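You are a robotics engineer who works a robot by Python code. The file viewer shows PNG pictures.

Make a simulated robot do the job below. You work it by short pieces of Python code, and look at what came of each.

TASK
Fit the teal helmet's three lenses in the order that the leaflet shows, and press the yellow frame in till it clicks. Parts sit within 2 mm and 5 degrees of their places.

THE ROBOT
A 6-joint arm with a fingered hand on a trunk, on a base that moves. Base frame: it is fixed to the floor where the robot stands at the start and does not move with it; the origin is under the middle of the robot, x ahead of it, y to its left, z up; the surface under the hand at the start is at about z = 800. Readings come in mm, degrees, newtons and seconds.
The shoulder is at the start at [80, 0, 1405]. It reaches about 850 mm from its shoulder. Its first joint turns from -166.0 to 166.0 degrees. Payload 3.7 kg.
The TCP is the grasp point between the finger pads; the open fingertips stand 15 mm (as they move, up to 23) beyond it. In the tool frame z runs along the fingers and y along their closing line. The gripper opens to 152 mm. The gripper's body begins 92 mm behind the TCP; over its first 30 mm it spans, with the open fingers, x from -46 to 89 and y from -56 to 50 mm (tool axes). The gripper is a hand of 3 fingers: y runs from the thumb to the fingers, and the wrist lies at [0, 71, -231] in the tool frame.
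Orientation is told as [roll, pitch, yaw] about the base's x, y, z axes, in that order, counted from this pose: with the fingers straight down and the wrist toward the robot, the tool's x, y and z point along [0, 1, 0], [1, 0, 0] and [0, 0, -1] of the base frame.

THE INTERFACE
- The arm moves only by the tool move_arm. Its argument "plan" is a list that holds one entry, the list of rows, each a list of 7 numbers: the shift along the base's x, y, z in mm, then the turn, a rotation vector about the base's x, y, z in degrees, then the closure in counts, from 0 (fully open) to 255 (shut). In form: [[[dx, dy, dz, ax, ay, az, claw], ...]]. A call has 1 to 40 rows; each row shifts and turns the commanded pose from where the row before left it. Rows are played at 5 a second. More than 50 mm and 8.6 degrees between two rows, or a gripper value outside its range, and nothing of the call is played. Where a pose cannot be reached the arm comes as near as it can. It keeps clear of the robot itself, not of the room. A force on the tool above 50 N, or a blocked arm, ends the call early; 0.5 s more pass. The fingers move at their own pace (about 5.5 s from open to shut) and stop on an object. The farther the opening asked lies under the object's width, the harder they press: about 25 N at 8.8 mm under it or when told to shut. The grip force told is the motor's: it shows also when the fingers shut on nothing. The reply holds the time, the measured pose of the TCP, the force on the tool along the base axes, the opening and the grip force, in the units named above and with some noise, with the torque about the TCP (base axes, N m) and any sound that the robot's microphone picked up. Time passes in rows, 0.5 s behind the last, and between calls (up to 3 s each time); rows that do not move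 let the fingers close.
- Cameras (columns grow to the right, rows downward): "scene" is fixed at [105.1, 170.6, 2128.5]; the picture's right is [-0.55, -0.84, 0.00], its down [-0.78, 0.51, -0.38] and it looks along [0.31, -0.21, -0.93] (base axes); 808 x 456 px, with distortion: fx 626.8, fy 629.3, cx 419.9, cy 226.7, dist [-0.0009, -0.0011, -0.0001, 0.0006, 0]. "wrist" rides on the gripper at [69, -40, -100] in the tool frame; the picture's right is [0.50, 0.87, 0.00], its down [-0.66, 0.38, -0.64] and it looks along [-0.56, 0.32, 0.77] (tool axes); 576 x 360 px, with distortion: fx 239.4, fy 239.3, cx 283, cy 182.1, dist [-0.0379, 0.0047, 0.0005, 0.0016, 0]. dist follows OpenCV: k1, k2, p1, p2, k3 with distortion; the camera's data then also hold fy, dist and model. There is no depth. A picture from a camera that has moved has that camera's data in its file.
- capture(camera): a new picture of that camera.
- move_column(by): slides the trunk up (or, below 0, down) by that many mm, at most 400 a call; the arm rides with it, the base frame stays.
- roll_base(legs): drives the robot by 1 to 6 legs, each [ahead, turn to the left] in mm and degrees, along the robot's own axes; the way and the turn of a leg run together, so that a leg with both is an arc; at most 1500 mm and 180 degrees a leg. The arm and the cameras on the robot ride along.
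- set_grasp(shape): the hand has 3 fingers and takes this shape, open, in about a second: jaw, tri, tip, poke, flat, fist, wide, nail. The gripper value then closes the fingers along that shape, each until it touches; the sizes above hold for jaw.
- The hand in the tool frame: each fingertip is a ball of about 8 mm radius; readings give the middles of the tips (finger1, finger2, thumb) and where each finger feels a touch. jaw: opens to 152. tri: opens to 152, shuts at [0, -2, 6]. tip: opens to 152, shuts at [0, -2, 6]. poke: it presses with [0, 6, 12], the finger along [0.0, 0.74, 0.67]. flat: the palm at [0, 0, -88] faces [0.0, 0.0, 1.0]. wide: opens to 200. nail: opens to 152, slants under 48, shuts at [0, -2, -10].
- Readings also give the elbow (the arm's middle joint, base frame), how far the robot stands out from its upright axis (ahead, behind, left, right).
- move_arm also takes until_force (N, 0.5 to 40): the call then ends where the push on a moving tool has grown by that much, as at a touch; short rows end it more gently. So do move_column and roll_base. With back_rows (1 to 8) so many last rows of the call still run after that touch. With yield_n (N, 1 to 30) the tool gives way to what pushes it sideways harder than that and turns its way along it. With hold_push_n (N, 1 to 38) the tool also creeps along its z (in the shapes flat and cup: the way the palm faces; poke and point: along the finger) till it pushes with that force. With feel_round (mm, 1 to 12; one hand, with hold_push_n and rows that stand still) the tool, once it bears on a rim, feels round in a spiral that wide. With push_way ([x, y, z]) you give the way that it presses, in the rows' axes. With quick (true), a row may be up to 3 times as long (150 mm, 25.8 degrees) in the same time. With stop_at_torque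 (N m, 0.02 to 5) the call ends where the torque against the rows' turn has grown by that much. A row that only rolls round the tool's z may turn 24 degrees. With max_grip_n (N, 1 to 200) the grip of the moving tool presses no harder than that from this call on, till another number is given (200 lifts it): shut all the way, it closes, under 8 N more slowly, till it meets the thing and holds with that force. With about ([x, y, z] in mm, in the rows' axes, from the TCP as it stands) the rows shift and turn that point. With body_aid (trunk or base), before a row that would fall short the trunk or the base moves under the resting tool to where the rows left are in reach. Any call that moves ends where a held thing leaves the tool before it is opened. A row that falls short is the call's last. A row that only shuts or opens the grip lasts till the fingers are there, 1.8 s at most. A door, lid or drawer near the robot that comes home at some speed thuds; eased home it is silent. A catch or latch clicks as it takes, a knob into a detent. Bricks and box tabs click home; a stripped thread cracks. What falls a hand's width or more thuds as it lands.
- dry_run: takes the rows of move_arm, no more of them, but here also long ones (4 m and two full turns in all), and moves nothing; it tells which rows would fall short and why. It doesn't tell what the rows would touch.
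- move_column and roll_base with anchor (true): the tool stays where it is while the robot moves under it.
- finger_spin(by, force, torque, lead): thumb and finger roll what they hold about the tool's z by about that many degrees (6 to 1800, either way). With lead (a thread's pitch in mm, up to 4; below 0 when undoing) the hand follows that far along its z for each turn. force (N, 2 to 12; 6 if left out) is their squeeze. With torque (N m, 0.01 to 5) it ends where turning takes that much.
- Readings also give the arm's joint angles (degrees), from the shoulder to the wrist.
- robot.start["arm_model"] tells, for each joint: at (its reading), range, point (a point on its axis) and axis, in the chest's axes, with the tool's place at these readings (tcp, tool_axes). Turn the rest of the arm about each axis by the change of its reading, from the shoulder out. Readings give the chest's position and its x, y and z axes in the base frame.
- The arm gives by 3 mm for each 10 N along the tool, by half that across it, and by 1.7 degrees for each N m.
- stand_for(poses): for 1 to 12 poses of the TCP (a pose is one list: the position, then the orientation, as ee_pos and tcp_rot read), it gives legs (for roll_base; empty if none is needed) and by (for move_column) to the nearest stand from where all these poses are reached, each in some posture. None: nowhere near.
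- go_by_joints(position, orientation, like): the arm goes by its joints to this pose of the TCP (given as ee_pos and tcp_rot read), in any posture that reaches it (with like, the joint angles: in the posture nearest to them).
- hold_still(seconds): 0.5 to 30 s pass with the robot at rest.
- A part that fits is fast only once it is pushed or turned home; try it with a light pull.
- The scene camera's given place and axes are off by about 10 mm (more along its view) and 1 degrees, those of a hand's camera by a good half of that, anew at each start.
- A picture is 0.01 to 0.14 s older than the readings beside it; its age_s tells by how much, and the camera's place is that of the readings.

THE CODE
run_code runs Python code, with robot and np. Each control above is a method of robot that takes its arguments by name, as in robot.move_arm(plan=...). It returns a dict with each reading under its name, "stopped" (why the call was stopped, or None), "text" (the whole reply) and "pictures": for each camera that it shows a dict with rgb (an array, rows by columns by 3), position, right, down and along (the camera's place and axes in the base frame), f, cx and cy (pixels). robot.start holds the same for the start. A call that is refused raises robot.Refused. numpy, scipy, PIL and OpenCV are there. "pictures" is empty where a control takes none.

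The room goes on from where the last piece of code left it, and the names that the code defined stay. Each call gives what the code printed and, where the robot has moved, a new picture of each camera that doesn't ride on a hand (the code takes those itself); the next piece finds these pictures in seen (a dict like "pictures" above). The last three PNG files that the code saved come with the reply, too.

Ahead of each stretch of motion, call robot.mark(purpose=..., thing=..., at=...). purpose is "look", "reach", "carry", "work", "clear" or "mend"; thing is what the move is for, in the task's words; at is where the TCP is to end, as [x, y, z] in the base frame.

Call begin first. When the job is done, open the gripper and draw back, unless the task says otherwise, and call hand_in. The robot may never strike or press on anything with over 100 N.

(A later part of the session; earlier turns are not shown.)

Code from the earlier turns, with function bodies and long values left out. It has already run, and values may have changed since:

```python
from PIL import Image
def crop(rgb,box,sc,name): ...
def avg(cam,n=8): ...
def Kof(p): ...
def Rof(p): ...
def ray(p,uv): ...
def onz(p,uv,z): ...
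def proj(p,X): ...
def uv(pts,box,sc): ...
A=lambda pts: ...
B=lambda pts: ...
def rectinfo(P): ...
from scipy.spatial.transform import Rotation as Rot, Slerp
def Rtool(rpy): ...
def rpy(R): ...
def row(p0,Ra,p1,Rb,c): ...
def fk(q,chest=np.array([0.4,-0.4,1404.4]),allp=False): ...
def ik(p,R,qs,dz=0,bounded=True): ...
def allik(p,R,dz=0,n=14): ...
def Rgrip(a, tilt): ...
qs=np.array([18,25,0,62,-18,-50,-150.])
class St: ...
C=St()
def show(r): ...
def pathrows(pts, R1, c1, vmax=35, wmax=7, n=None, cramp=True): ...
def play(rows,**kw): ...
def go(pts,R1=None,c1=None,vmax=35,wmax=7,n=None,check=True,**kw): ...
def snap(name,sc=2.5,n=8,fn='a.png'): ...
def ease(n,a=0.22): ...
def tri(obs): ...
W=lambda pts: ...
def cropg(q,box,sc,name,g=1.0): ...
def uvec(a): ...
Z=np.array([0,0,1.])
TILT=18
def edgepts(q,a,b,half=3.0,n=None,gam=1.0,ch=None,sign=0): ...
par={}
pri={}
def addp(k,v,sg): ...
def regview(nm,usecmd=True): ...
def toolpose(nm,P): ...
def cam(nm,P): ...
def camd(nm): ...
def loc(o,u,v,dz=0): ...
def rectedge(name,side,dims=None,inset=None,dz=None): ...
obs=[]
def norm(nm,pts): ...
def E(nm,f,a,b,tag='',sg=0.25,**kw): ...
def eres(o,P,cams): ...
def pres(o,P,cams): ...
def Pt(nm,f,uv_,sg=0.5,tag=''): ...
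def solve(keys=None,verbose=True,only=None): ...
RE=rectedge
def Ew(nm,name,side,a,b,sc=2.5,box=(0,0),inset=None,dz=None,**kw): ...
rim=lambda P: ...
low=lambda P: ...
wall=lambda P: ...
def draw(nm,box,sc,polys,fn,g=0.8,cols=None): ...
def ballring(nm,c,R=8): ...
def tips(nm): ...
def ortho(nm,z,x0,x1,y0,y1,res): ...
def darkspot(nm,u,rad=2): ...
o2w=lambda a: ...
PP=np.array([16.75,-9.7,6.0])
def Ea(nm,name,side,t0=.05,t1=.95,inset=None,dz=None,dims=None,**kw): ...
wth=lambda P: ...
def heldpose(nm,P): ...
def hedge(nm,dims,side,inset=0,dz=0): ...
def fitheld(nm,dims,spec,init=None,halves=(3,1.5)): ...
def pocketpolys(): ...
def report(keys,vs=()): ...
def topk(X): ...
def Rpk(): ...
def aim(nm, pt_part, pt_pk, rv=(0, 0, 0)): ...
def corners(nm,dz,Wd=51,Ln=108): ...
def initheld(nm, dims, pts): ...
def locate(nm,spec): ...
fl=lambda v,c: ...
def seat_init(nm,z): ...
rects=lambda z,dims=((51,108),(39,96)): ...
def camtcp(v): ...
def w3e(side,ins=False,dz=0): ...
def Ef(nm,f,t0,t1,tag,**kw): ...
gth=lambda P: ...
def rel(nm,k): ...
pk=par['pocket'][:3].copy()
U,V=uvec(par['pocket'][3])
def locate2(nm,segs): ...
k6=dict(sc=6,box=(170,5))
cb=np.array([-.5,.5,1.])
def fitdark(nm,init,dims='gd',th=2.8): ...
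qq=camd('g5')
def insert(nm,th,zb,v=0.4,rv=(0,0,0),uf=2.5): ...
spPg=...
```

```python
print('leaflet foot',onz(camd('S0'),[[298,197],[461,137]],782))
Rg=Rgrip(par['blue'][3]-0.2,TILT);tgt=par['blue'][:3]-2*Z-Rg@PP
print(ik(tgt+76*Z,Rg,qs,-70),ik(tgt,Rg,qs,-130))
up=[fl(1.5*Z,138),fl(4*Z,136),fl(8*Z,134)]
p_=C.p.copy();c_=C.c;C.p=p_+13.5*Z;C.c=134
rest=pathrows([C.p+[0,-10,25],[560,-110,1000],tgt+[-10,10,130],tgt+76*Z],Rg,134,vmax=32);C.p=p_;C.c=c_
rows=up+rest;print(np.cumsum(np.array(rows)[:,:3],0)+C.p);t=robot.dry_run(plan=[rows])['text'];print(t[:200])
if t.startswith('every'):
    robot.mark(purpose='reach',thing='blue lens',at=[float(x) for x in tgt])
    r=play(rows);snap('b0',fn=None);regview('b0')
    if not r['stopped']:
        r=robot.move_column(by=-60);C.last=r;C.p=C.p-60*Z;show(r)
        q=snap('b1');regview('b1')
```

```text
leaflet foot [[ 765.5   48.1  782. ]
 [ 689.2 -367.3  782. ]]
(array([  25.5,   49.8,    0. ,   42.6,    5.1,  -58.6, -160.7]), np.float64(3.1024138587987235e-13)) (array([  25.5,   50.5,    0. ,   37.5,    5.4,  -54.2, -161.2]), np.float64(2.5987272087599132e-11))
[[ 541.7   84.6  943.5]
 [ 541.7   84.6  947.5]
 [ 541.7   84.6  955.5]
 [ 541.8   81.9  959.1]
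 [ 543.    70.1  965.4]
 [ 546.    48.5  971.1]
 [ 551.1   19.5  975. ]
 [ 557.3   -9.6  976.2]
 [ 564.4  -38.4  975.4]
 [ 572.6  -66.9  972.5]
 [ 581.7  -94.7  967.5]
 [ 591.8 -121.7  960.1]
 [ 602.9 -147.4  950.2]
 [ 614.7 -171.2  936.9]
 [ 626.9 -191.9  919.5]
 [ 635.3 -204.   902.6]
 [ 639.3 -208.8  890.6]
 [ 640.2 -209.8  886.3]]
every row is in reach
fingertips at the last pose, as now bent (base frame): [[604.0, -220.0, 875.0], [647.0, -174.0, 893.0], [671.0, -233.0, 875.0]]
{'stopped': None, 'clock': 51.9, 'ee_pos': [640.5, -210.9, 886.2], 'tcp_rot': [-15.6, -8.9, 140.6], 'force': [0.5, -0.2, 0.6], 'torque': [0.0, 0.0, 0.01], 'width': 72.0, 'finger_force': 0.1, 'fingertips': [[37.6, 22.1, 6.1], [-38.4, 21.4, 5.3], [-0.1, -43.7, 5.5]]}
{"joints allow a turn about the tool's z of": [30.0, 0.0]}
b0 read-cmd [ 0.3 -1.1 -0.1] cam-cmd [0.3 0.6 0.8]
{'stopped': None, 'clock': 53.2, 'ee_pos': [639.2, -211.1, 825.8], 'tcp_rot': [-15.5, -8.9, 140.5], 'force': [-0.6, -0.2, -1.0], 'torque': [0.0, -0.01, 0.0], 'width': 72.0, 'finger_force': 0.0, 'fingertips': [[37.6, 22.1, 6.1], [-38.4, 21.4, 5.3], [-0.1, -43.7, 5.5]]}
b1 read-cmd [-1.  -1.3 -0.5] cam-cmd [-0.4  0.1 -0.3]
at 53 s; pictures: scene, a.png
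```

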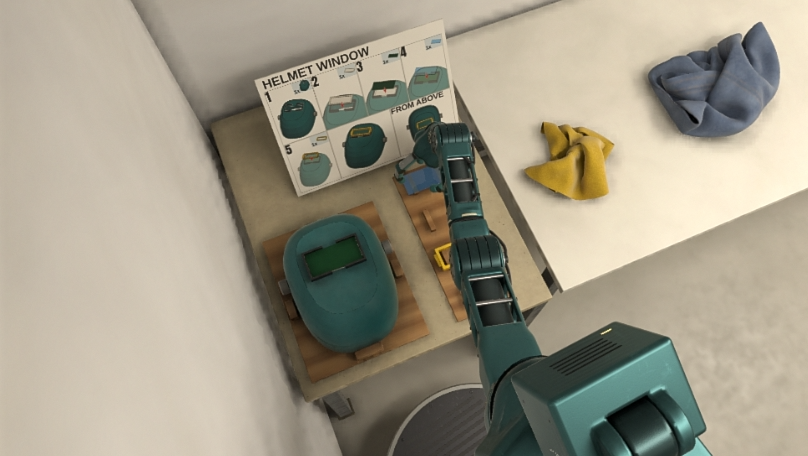

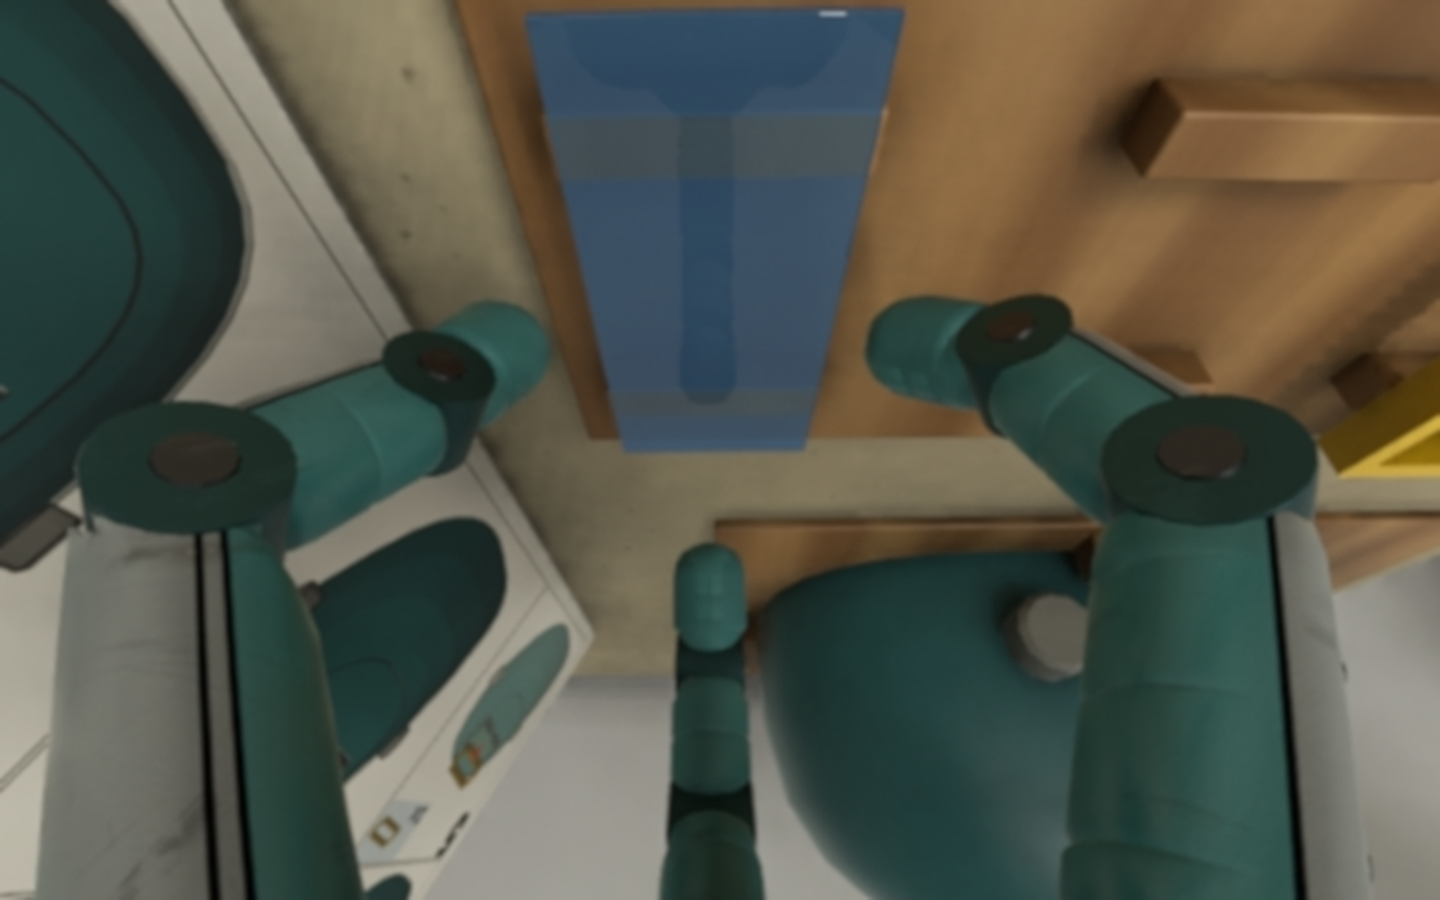

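```python
addp('bt',[2.],[1.5]);bth=lambda P:-P['bt'][0]
for o in obs:
    if o['tag'] in('blue-u','blue-v') and o['v'][0]=='v': o['f']=RE('blue',o['tag'][4:],dz=bth)
cbl=np.array([-1,0,1.])
for sd in('+u','-u'): Ea('b1','blue',sd,half=3.5,ch=cbl);Ea('b0','blue',sd,.3,.95,half=3,ch=cbl)
Ea('b1','blue','+v',half=3,ch=cbl);Ea('b0','blue','+v',half=3,ch=cbl);Ew('b1','blue','-v',[545,14],[805,8],dz=bth,half=2,ch=cbl)
solve(verbose=False);report(['mount','blue','blue_d','bt','green','white','th','yellow','db1','db0','pocket','pocket_d'],['b1','b0'])
print(rel('b1','blue'),rel('g1','green'))
a=draw('b1',(200,0,260,25),20,[],None,.8);b=draw('b1',(310,0,370,25),20,[],None,.8)
Image.fromarray(np.vstack([a,b])).save('a.png')
```

```text
mount [-0.65  0.55  4.73 -0.13  0.23  0.47]
blue [ 636.64 -225.94  801.59  -10.39]
blue_d [ 51.27 107.88]
bt [1.8]
green [ 341.37 -170.96  801.99  -10.6 ]
white [ 538.25 -207.24  803.02  -10.61]
th [ 4.08 11.95  6.37  2.38]
yellow [ 439.55 -189.07  811.17  -10.51]
db1 [ 0.73 -0.14  0.19  0.06 -0.03 -0.01]
db0 [ 0.39  0.13  0.52  0.01 -0.03  0.02]
pocket [538.07  66.73 936.46 -10.72]
pocket_d [ 59.97 116.69   3.84  13.33]
   b1 blue+u -0.02 0.47
   b0 blue+u -0.15 0.19
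   b1 blue-u -0.09 0.13
   b0 blue-u 0.09 0.08
   b1 blue+v 0.18 0.03
   b0 blue+v 0.07 0.16
   b1 blue-v -0.05 0.11
(array([ 1. , -0.4, 13. ]), array([ 0. ,  0. , -0.3])) (array([ 0.4, -0.5, 14. ]), array([0. , 0.1, 0.1]))
at 53 s; pictures: a.png
```

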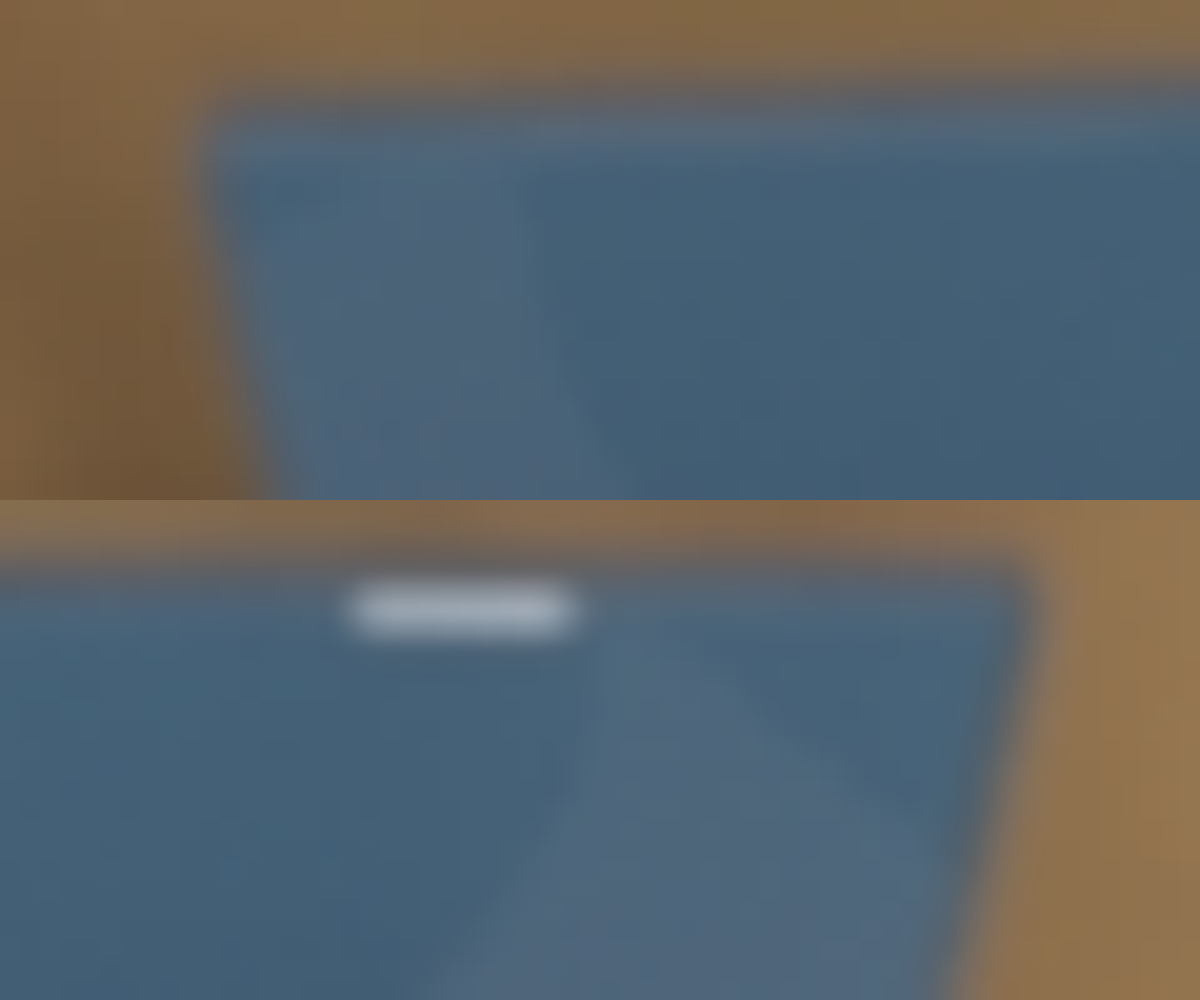

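```python
d,_=rel('b1','blue');Ug,Vg=uvec(par['blue'][3]);want=np.array([0,0.2,-2.2]);dd=np.array([Ug,Vg,Z]).T@(want-d)
r=go([C.p+dd],Rot.from_rotvec([0,0,.25],degrees=True).as_matrix()@C.R,138,vmax=5,until_force=5)
addp('bd',[51.2,107.9],.01)
def fitblue(nm,init,halves=(4,2,1.5),ch=cbl,th=2.):
    if 'd'+nm not in par: regview(nm)
    addp('h'+nm,init,[3,3,3,3,3,3])
    for half in halves:
        obs[:]=[o for o in obs if not(o['v']==nm and o['tag'].startswith('held'))]
        for side,t0,t1,dz in (('+u',.03,.36,0),('-u',.03,.36,0),('+u',.68,.97,0),('-u',.68,.97,0),('+v',.05,.25,0),('+v',.75,.95,0),('-v',.05,.95,-th)):
            Ef(nm,hedge(nm,'bd',side,0,dz),t0,t1,'held'+side,half=half,ch=ch)
        solve(['h'+nm],only=[nm],verbose=False)
    report(['h'+nm],[nm])
q=snap('b2',fn=None);fitblue('b2',[0,-.2,2.2,0,0,0])
if not r['stopped'] and abs(par['hb2'][2]-2.2)<0.6 and np.abs(par['hb2'][:2]).max()<1.2:
    r=play([[0,0,0,0,0,0,166]],max_grip_n=7)
    q=snap('b3');fitblue('b3',[0,1,2.7,0,0,0])
```

```text
{'stopped': None, 'clock': 54.5, 'ee_pos': [638.9, -208.5, 811.1], 'tcp_rot': [-15.8, -8.9, 141.2], 'force': [-1.2, 0.2, -0.2], 'torque': [0.0, 0.0, -0.01], 'width': 68.3, 'finger_force': 0.0, 'fingertips': [[36.2, 20.9, 6.1], [-36.2, 21.0, 6.2], [-0.3, -43.0, 6.1]]}
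{"joints allow a turn about the tool's z of": [20.0, 0.0]}
b2 read-cmd [-0.4  0.5  0. ] cam-cmd [-0.4  0.2  1. ]
hb2 [ 0.72 -0.22  1.86  0.27 -0.23 -0.61]
   b2 held+u -0.01 0.12
   b2 held-u 0.02 0.08
   b2 held+u 0.06 0.22
   b2 held-u -0.07 0.16
   b2 held+v 0.03 0.02
   b2 held+v 0.01 0.05
   b2 held-v -0.01 0.04
{'stopped': None, 'clock': 55.8, 'ee_pos': [638.9, -208.5, 810.9], 'tcp_rot': [-15.8, -8.9, 141.2], 'force': [-0.2, -1.0, -0.8], 'torque': [0.0, 0.0, 0.0], 'width': 54.8, 'finger_force': 5.9, 'fingertips': [[31.0, 18.3, 5.5], [-22.1, 13.6, 3.0], [0.2, -36.1, 6.4]]}
{'mean force': [-0.08, -0.04, -0.14], 'touch': [[28.3, 13.0, 5.9], None, [2.7, -31.1, 5.8]], "joints allow a turn about the tool's z of": [20.0, 0.0]}
b3 read-cmd [-0.4  0.5 -0.2] cam-cmd [-0.5  0.1  0.8]
hb3 [ 0.09  1.17  2.53  1.01  0.19 -0.24]
   b3 held+u -0.01 0.07
   b3 held-u -0.01 0.08
   b3 held+u -0.0 0.15
   b3 held-u 0.03 0.05
   b3 held+v -0.02 0.01
   b3 held+v 0.01 0.03
   b3 held-v 0.0 0.04
at 56 s; pictures: scene, a.png
```

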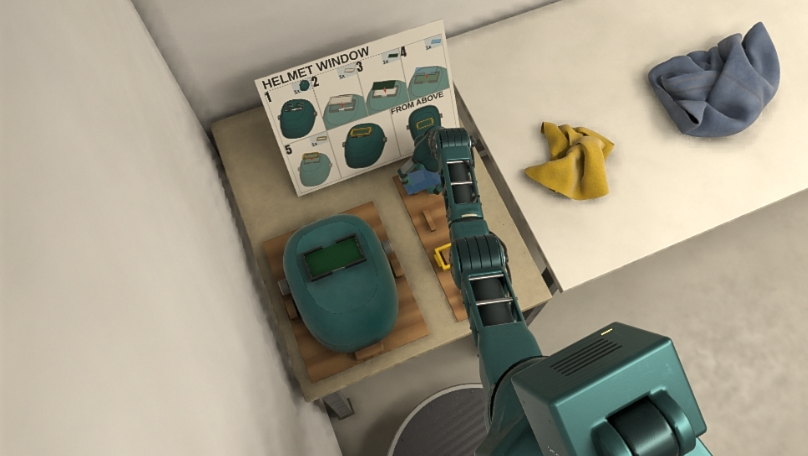

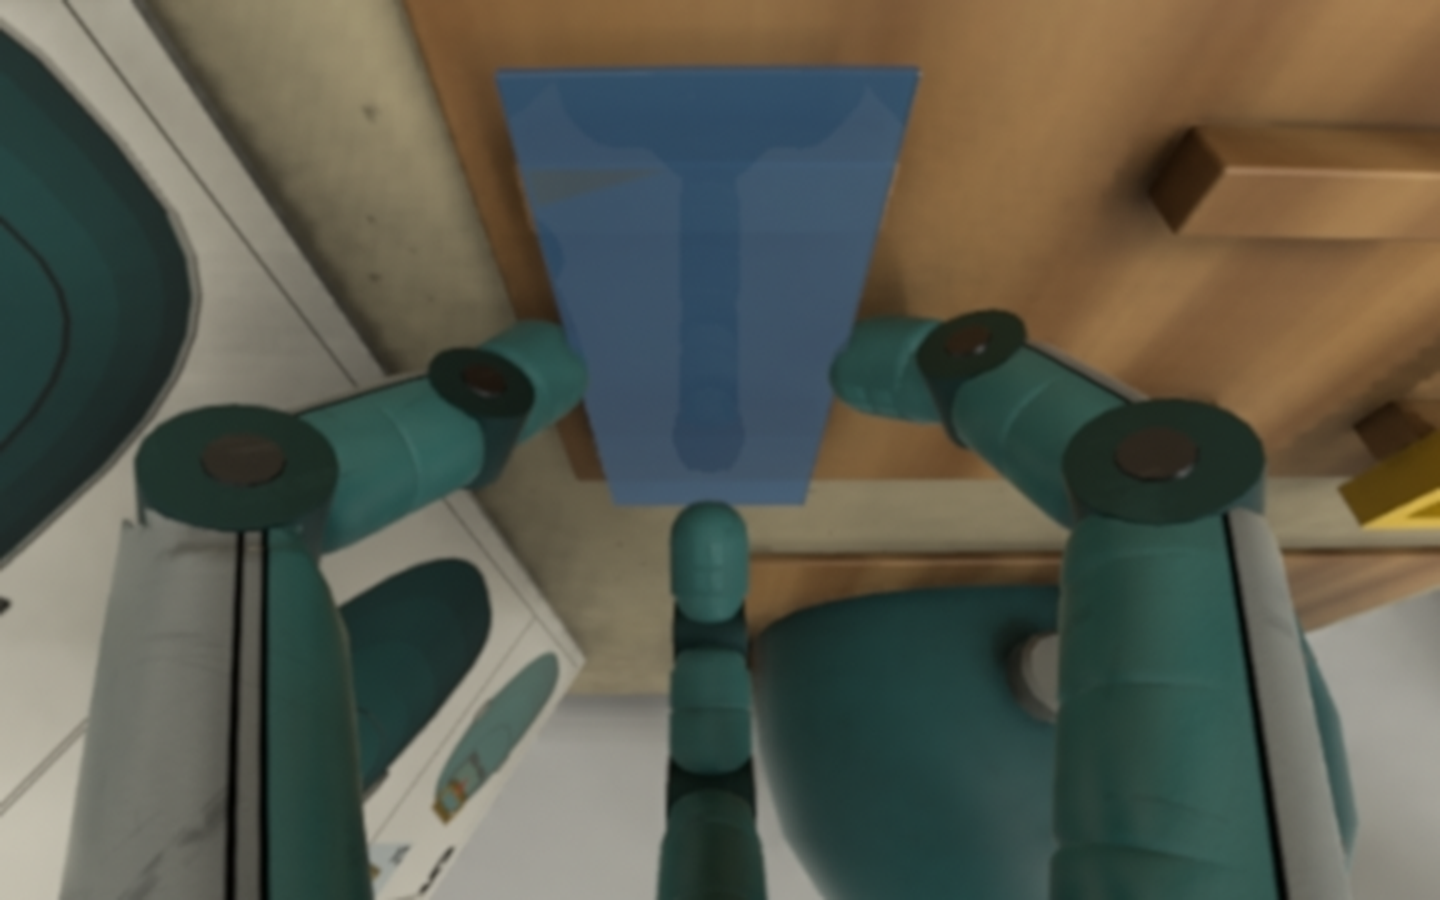

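```python
pk=par['pocket'][:3].copy();U,V=uvec(par['pocket'][3])
robot.mark(purpose='carry',thing='blue lens',at=[float(x) for x in pk-5*Z-Rg@PP])
r=robot.move_column(by=60);C.last=r;C.p=C.p+60*Z;show(r)
q=snap('b4');fitblue('b4',par['hb3'])
if not r['stopped'] and np.abs(par['hb4']-par['hb3'])[:3].max()<1.0 and np.abs(par['hb4'][3:]).max()<4:
    cp,cR,pt,Rt=aim('b4',[0,0,-2],[0.3,0.4,4.5])
    rows=pathrows([[620,-205,990],cp+[0,-110,35],cp],cR,C.c,vmax=28);print(np.cumsum(np.array(rows)[:,:3],0)+C.p)
    r=go([[620,-205,990],cp+[0,-110,35],cp],cR,vmax=28)
    q=snap('b5');regview('b5')
    draw('b5',(170,5,400,215),6,pocketpolys()[:8],'c.png',0.55);
```

```text
{'stopped': None, 'clock': 57.1, 'ee_pos': [640.0, -209.8, 870.7], 'tcp_rot': [-15.7, -8.9, 141.2], 'force': [0.0, -0.5, -1.0], 'torque': [0.02, 0.0, 0.0], 'width': 54.1, 'finger_force': 3.9, 'fingertips': [[31.7, 19.3, 6.3], [-25.8, 15.1, 4.8], [0.2, -36.1, 6.4]]}
{'touch': [[29.0, 13.4, 6.4], None, [2.3, -30.9, 6.1]]}
b4 read-cmd [ 0.7 -0.8 -0.4] cam-cmd [ 0.2 -1.   0.1]
hb4 [-0.25  1.24  1.66  0.62 -0.27 -0.  ]
   b4 held+u 0.02 0.06
   b4 held-u -0.0 0.05
   b4 held+u -0.08 0.04
   b4 held-u 0.08 0.17
   b4 held+v -0.04 0.09
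   b4 held+v -0.01 0.03
   b4 held-v 0.01 0.04
[[ 638.7 -208.8  874.7]
 [ 636.6 -207.6  885.3]
 [ 632.1 -203.1  902.4]
 [ 624.1 -191.7  923.6]
 [ 614.1 -173.9  941.6]
 [ 603.7 -152.5  954.7]
 [ 593.4 -128.9  963.7]
 [ 583.5 -104.1  969.5]
 [ 574.4  -78.7  972.7]
 [ 566.   -52.8  973.8]
 [ 558.4  -26.6  973. ]
 [ 552.    -0.2  970.6]
 [ 546.7   26.3  966.7]
 [ 543.2   51.   961.6]
 [ 541.7   68.6  957.1]
 [ 541.4   79.1  954. ]
 [ 541.4   82.6  952.9]]
{'stopped': None, 'clock': 61.0, 'ee_pos': [541.5, 82.4, 953.5], 'tcp_rot': [-15.1, -9.0, 140.6], 'force': [-0.3, -0.3, 0.8], 'torque': [-0.01, -0.03, 0.0], 'width': 54.2, 'finger_force': 4.2, 'fingertips': [[32.3, 17.4, 5.9], [-23.2, 13.9, 3.7], [0.2, -36.1, 6.4]]}
{'touch': [[28.6, 12.7, 6.6], None, [2.9, -30.6, 6.2]], "joints allow a turn about the tool's z of": [30.0, -40.0]}
b5 read-cmd [ 0.1 -0.2  0.6] cam-cmd [0.1 0.6 0.5]
at 61 s; pictures: scene, a.png, c.png
```

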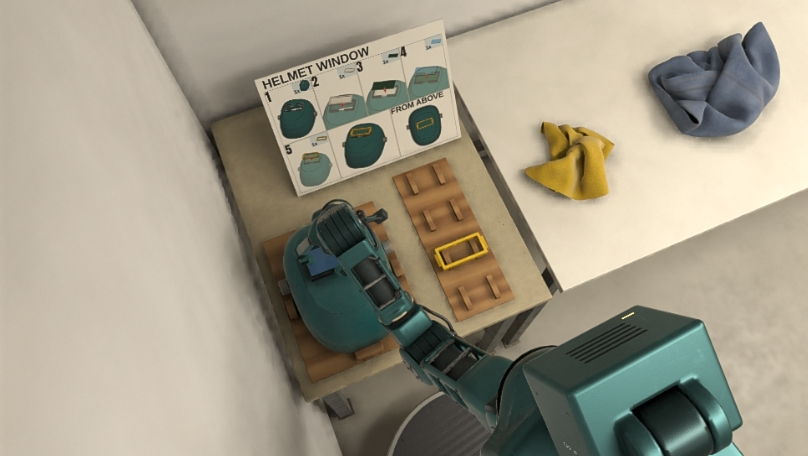

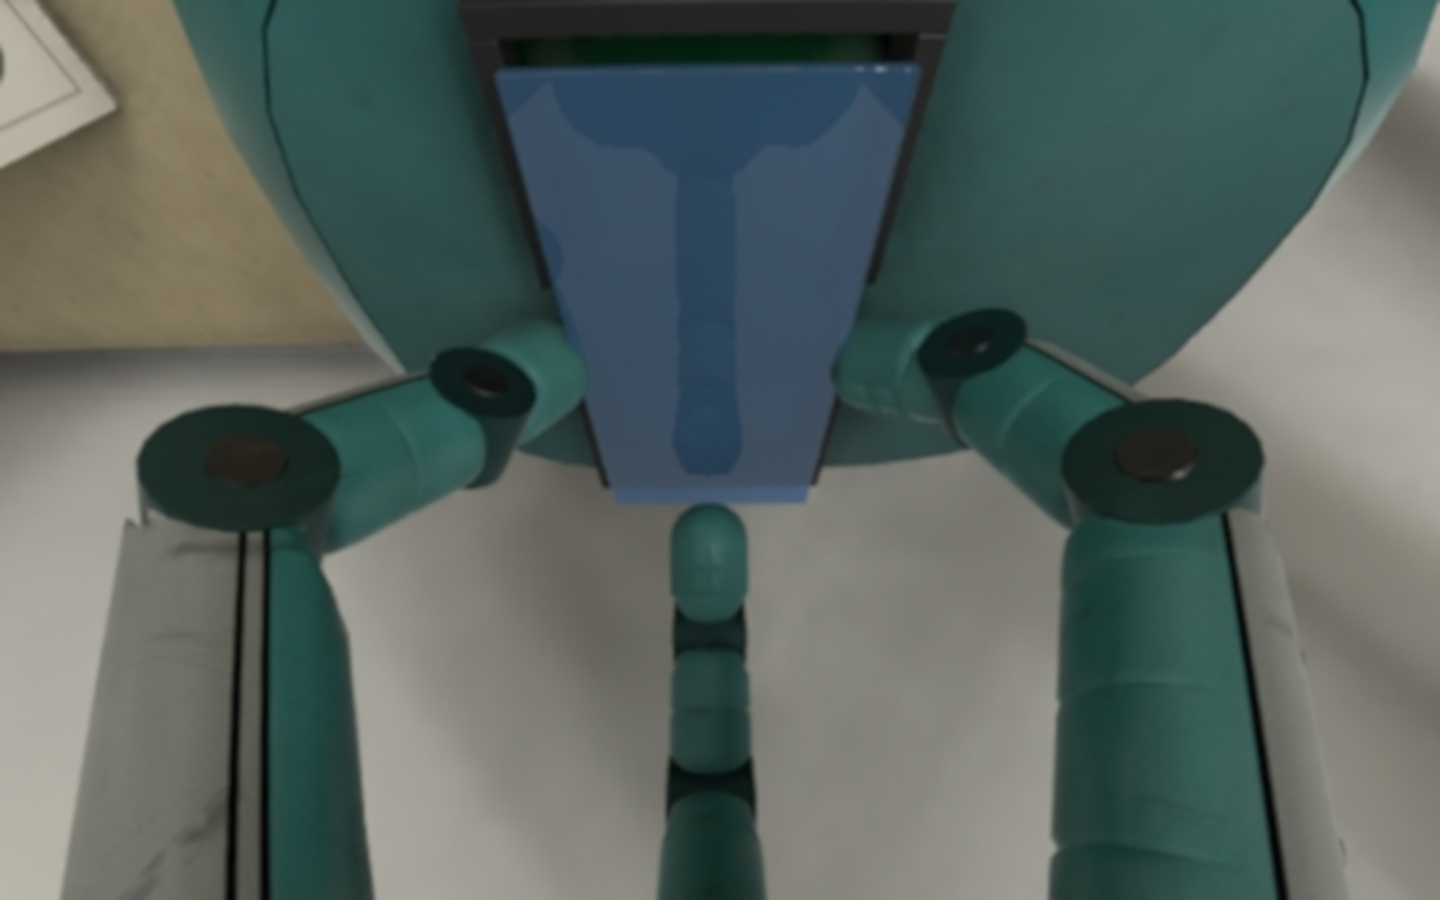

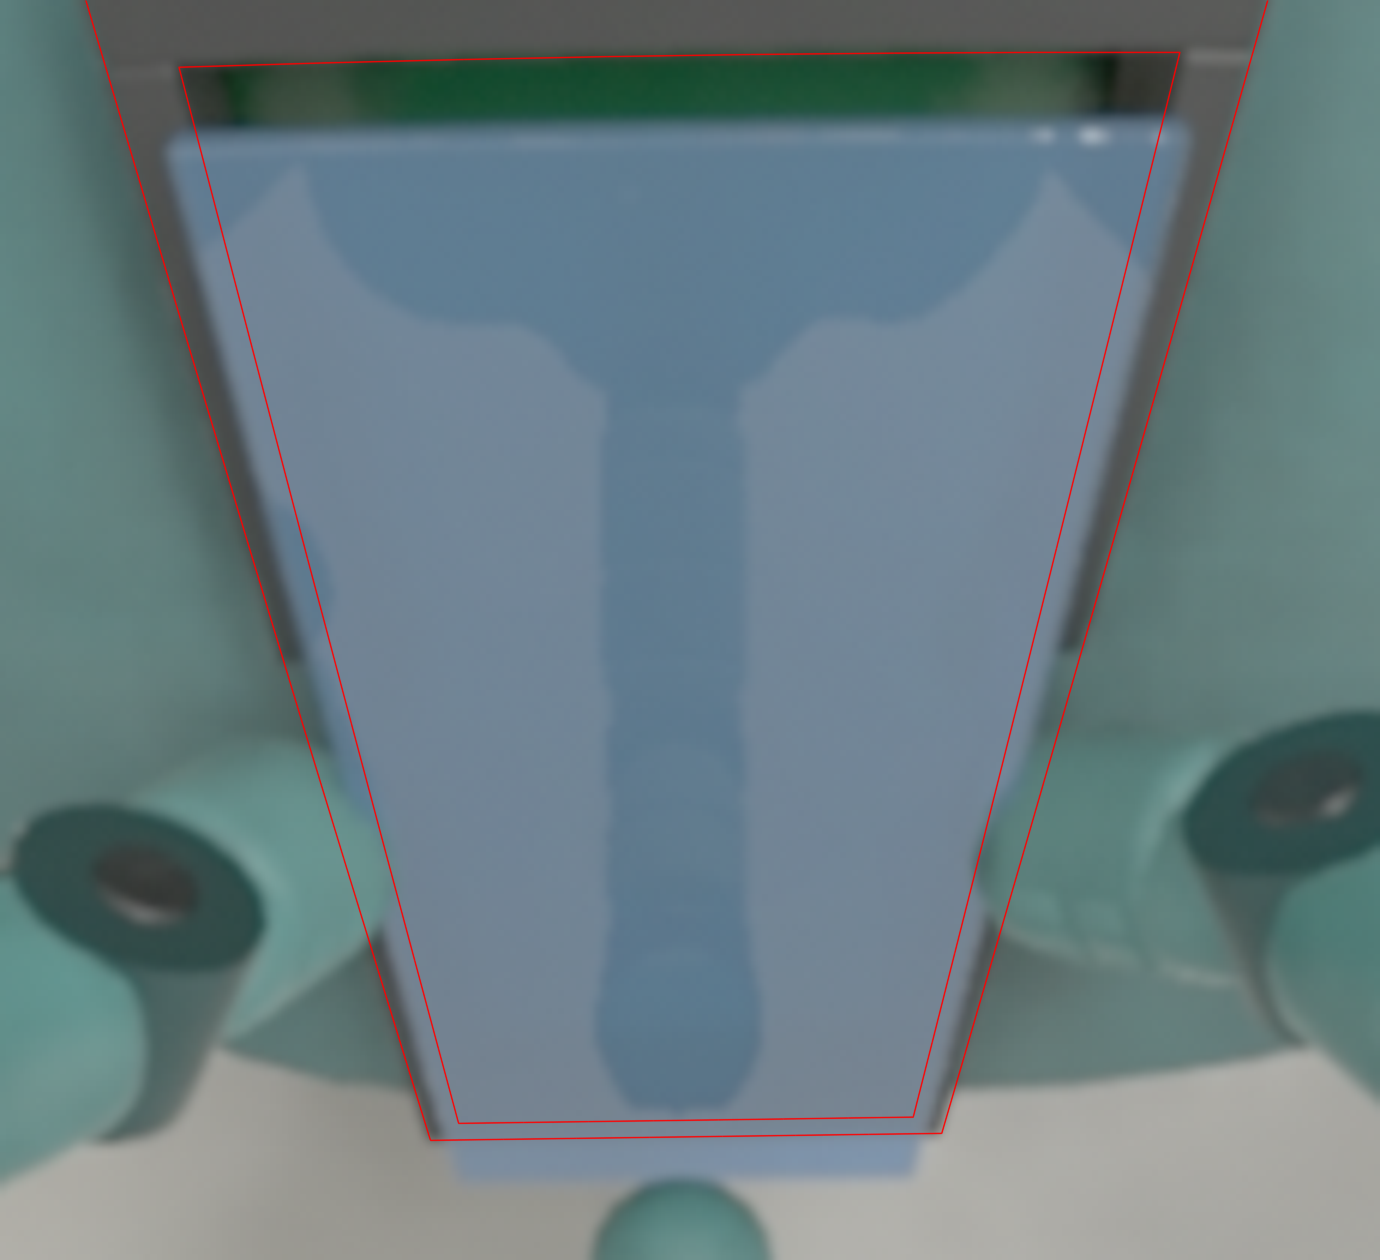

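```python
locate2('b5',[('+u',[92,20],[173,290],dict(half=2.5,ch=cb,sign=1,**k6)),('+u',[184,330],[278,645],dict(half=2,ch=cb,sign=1,**k6)),('-u',[1260,20],[1083,630],dict(half=2,ch=cb,sign=-1,**k6)),
 ('+u',[375,955],[427,1128],dict(half=1.5,ch=cb,sign=1,**k6)),('-u',[995,940],[943,1120],dict(half=1.5,ch=cb,sign=-1,**k6)),('-v',[400,58],[920,50],dict(half=2,inset=wall,**k6)),('+v',[470,1139],[900,1134],dict(half=2,**k6))])
fitblue('b5',par['hb4'],halves=(2,1.2),ch=np.array([-.3,-.5,1.]));report(['db5']);corners('b5',-2)
```

```text
hb5 [-0.16  0.95  2.31  1.02 -0.32 -0.03]
   b5 pocket+u -0.01 0.19
   b5 pocket+u -0.08 0.11
   b5 pocket-u 0.05 0.07
   b5 pocket+u 0.21 0.06
   b5 pocket-u -0.14 0.12
   b5 pocket-v 0.0 0.11
   b5 pocket+v 0.02 0.1
   b5 held+u 0.01 0.04
   b5 held-u -0.01 0.06
   b5 held+u -0.07 0.09
   b5 held-u 0.07 0.09
   b5 held+v -0.02 0.02
   b5 held+v -0.03 0.04
   b5 held-v 0.01 0.08
db5 [-0.06  0.34 -0.61 -0.06  0.02  0.05]
centre [0.01 0.85 6.86] rot [0.41 0.03 0.01]
[[ 25.5   54.87   5.24]
 [-25.5   54.86   5.27]
 [ 25.53 -53.13   4.46]
 [-25.47 -53.14   4.49]]
tips [[-31.08  -0.1    4.88]
 [ -0.23  43.46  20.64]
 [ 31.3    1.09   4.34]]
at 61 s; pictures: none, as the robot has not moved
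```

```python
r=insert('b5',2,-4.6,v=0.4,rv=(0.2,0,0))
q=snap('b6')
```

```text
{'stopped': None, 'clock': 62.9, 'ee_pos': [541.8, 82.0, 942.9], 'tcp_rot': [-15.1, -9.0, 140.6], 'force': [-0.4, 0.1, 0.6], 'torque': [0.0, -0.02, 0.01], 'width': 54.4, 'finger_force': 4.9, 'fingertips': [[32.3, 17.4, 5.9], [-23.2, 13.9, 3.7], [0.2, -36.1, 6.4]]}
{'touch': [[29.0, 13.3, 5.5], None, [2.4, -30.8, 5.9]], "joints allow a turn about the tool's z of": [30.0, -40.0]}
at 63 s; pictures: scene, a.png
```

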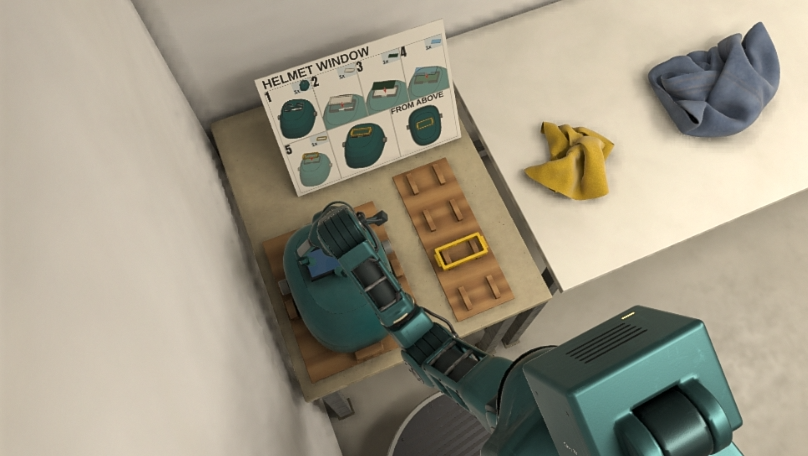

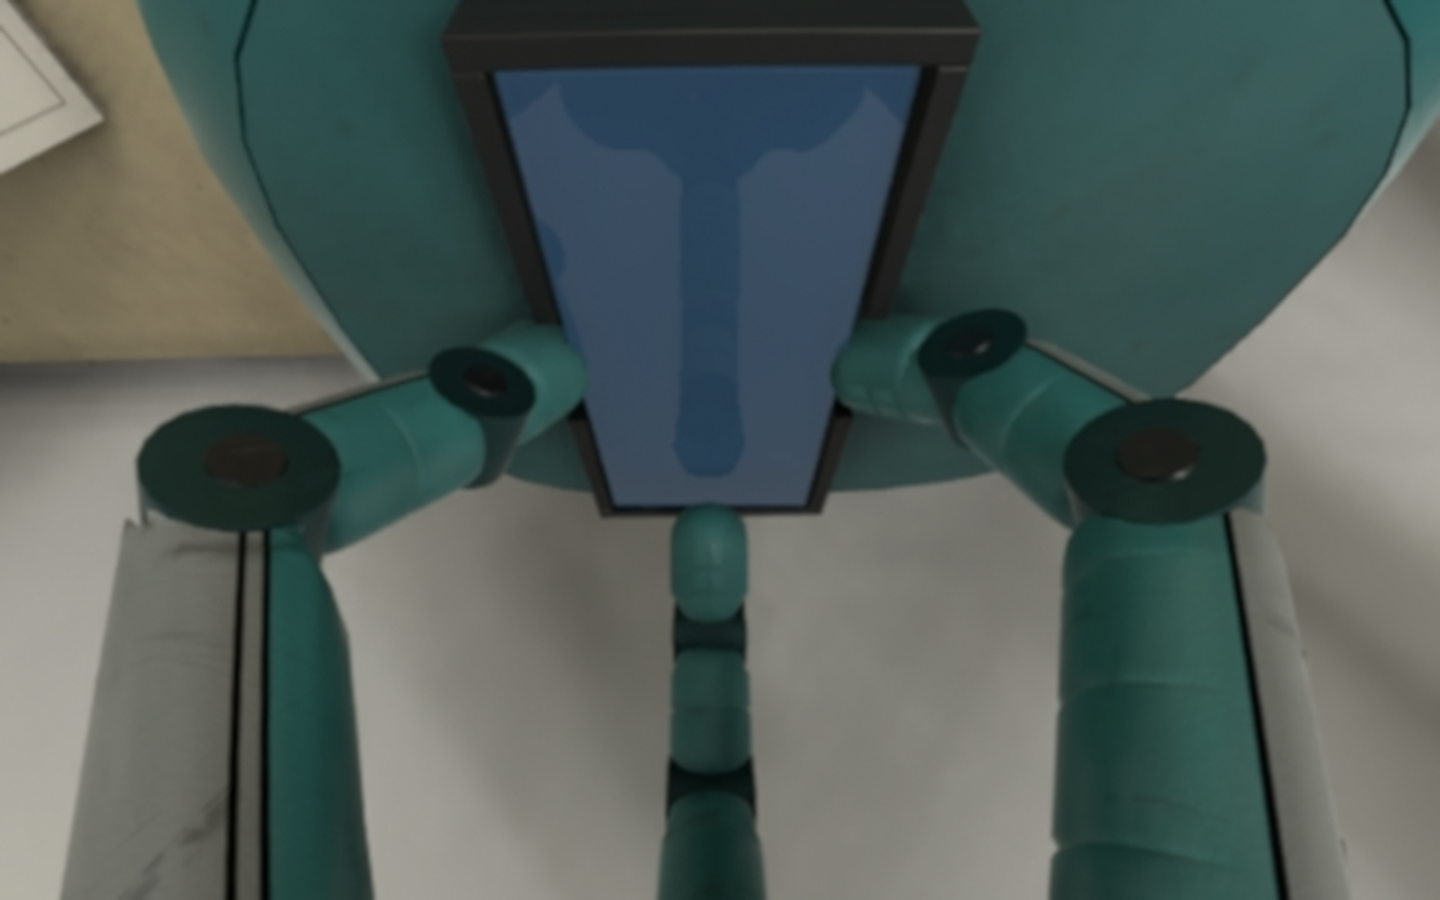

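```python
robot.mark(purpose='clear',thing='blue lens',at=[float(x) for x in C.p+1.5*V+Z])
r=play([fl(0.7*V+0.2*Z,150),fl(0.8*V+0.7*Z,140)])
q=snap('b7');regview('b7');par['db7']=par['db5'].copy()
locate('b7',spPg)
draw('b7',(170,5,400,215),6,rects(-4.8,((51,108),)),'c.png',0.55);
# frame tabs, by triangulation
def toy(X):
    U_,V_=uvec(par['yellow'][3]);return (np.array(X)-par['yellow'][:3])@np.array([U_,V_,Z]).T
def onv(nm,pts,v):
    q=camd(nm);d=ray(q,pts);V_=uvec(par['yellow'][3])[1];t=(v-(q['position']-par['yellow'][:3])@V_)/(d@V_);return q['position']+d*t[:,None]
print('tab root',toy(onv('v3',uv([[437,137],[742,143]],(365,5),6),-54.2)))
for zz in(-3,-4,-5):print(zz,toy(onz(camd('v3'),uv([[460,70],[776,82]],(365,5),6),par['yellow'][2]+zz)),toy(onz(camd('v2'),W([[921,244],[992,244]]),par['yellow'][2]+zz)))
a=draw('v3',(400,5,520,55),10,[],None,.9);b=draw('g1',(0,0,120,55),10,[],None,.9);c=draw('v1',(60,105,180,165),10,[],None,.7)
Image.fromarray(np.vstack([a,b,c])).save('b.png')
```

```text
{'stopped': None, 'clock': 64.4, 'ee_pos': [542.1, 84.6, 944.4], 'tcp_rot': [-15.1, -9.0, 140.6], 'force': [0.2, -0.3, -0.4], 'torque': [-0.01, -0.01, 0.0], 'width': 69.2, 'finger_force': 0.0, 'fingertips': [[35.5, 20.9, 6.1], [-34.8, 20.8, 6.1], [0.0, -43.7, 5.9]]}
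{"joints allow a turn about the tool's z of": [30.0, -40.0]}
b7 read-cmd [0.6 1.  0.1] cam-cmd [-0.3  0.7  0.5]
db7 [-0.29  0.66  0.13  0.19  0.01  0.08]
   b7 pocket+u 0.12 0.36
   b7 pocket-u -0.09 0.08
   b7 pocket+u -0.14 0.08
   b7 pocket-u 0.17 0.08
   b7 pocket+v 0.06 0.05
   b7 pocket+v -0.06 0.03
   b7 pocket-v 0.01 0.07
tab root [[ 13.5 -54.2  -4.6]
 [-16.2 -54.2  -4.9]]
-3 [[ 15.4 -60.6  -3. ]
 [-14.1 -60.3  -3. ]] [[ 15.2  59.3  -3. ]
 [-14.8  59.2  -3. ]]
-4 [[ 14.8 -60.2  -4. ]
 [-15.  -59.9  -4. ]] [[ 14.9  59.6  -4. ]
 [-15.3  59.6  -4. ]]
-5 [[ 14.2 -59.8  -5. ]
 [-15.8 -59.5  -5. ]] [[ 14.5  60.   -5. ]
 [-15.8  60.   -5. ]]
at 64 s; pictures: scene, a.png, c.png, b.png
```

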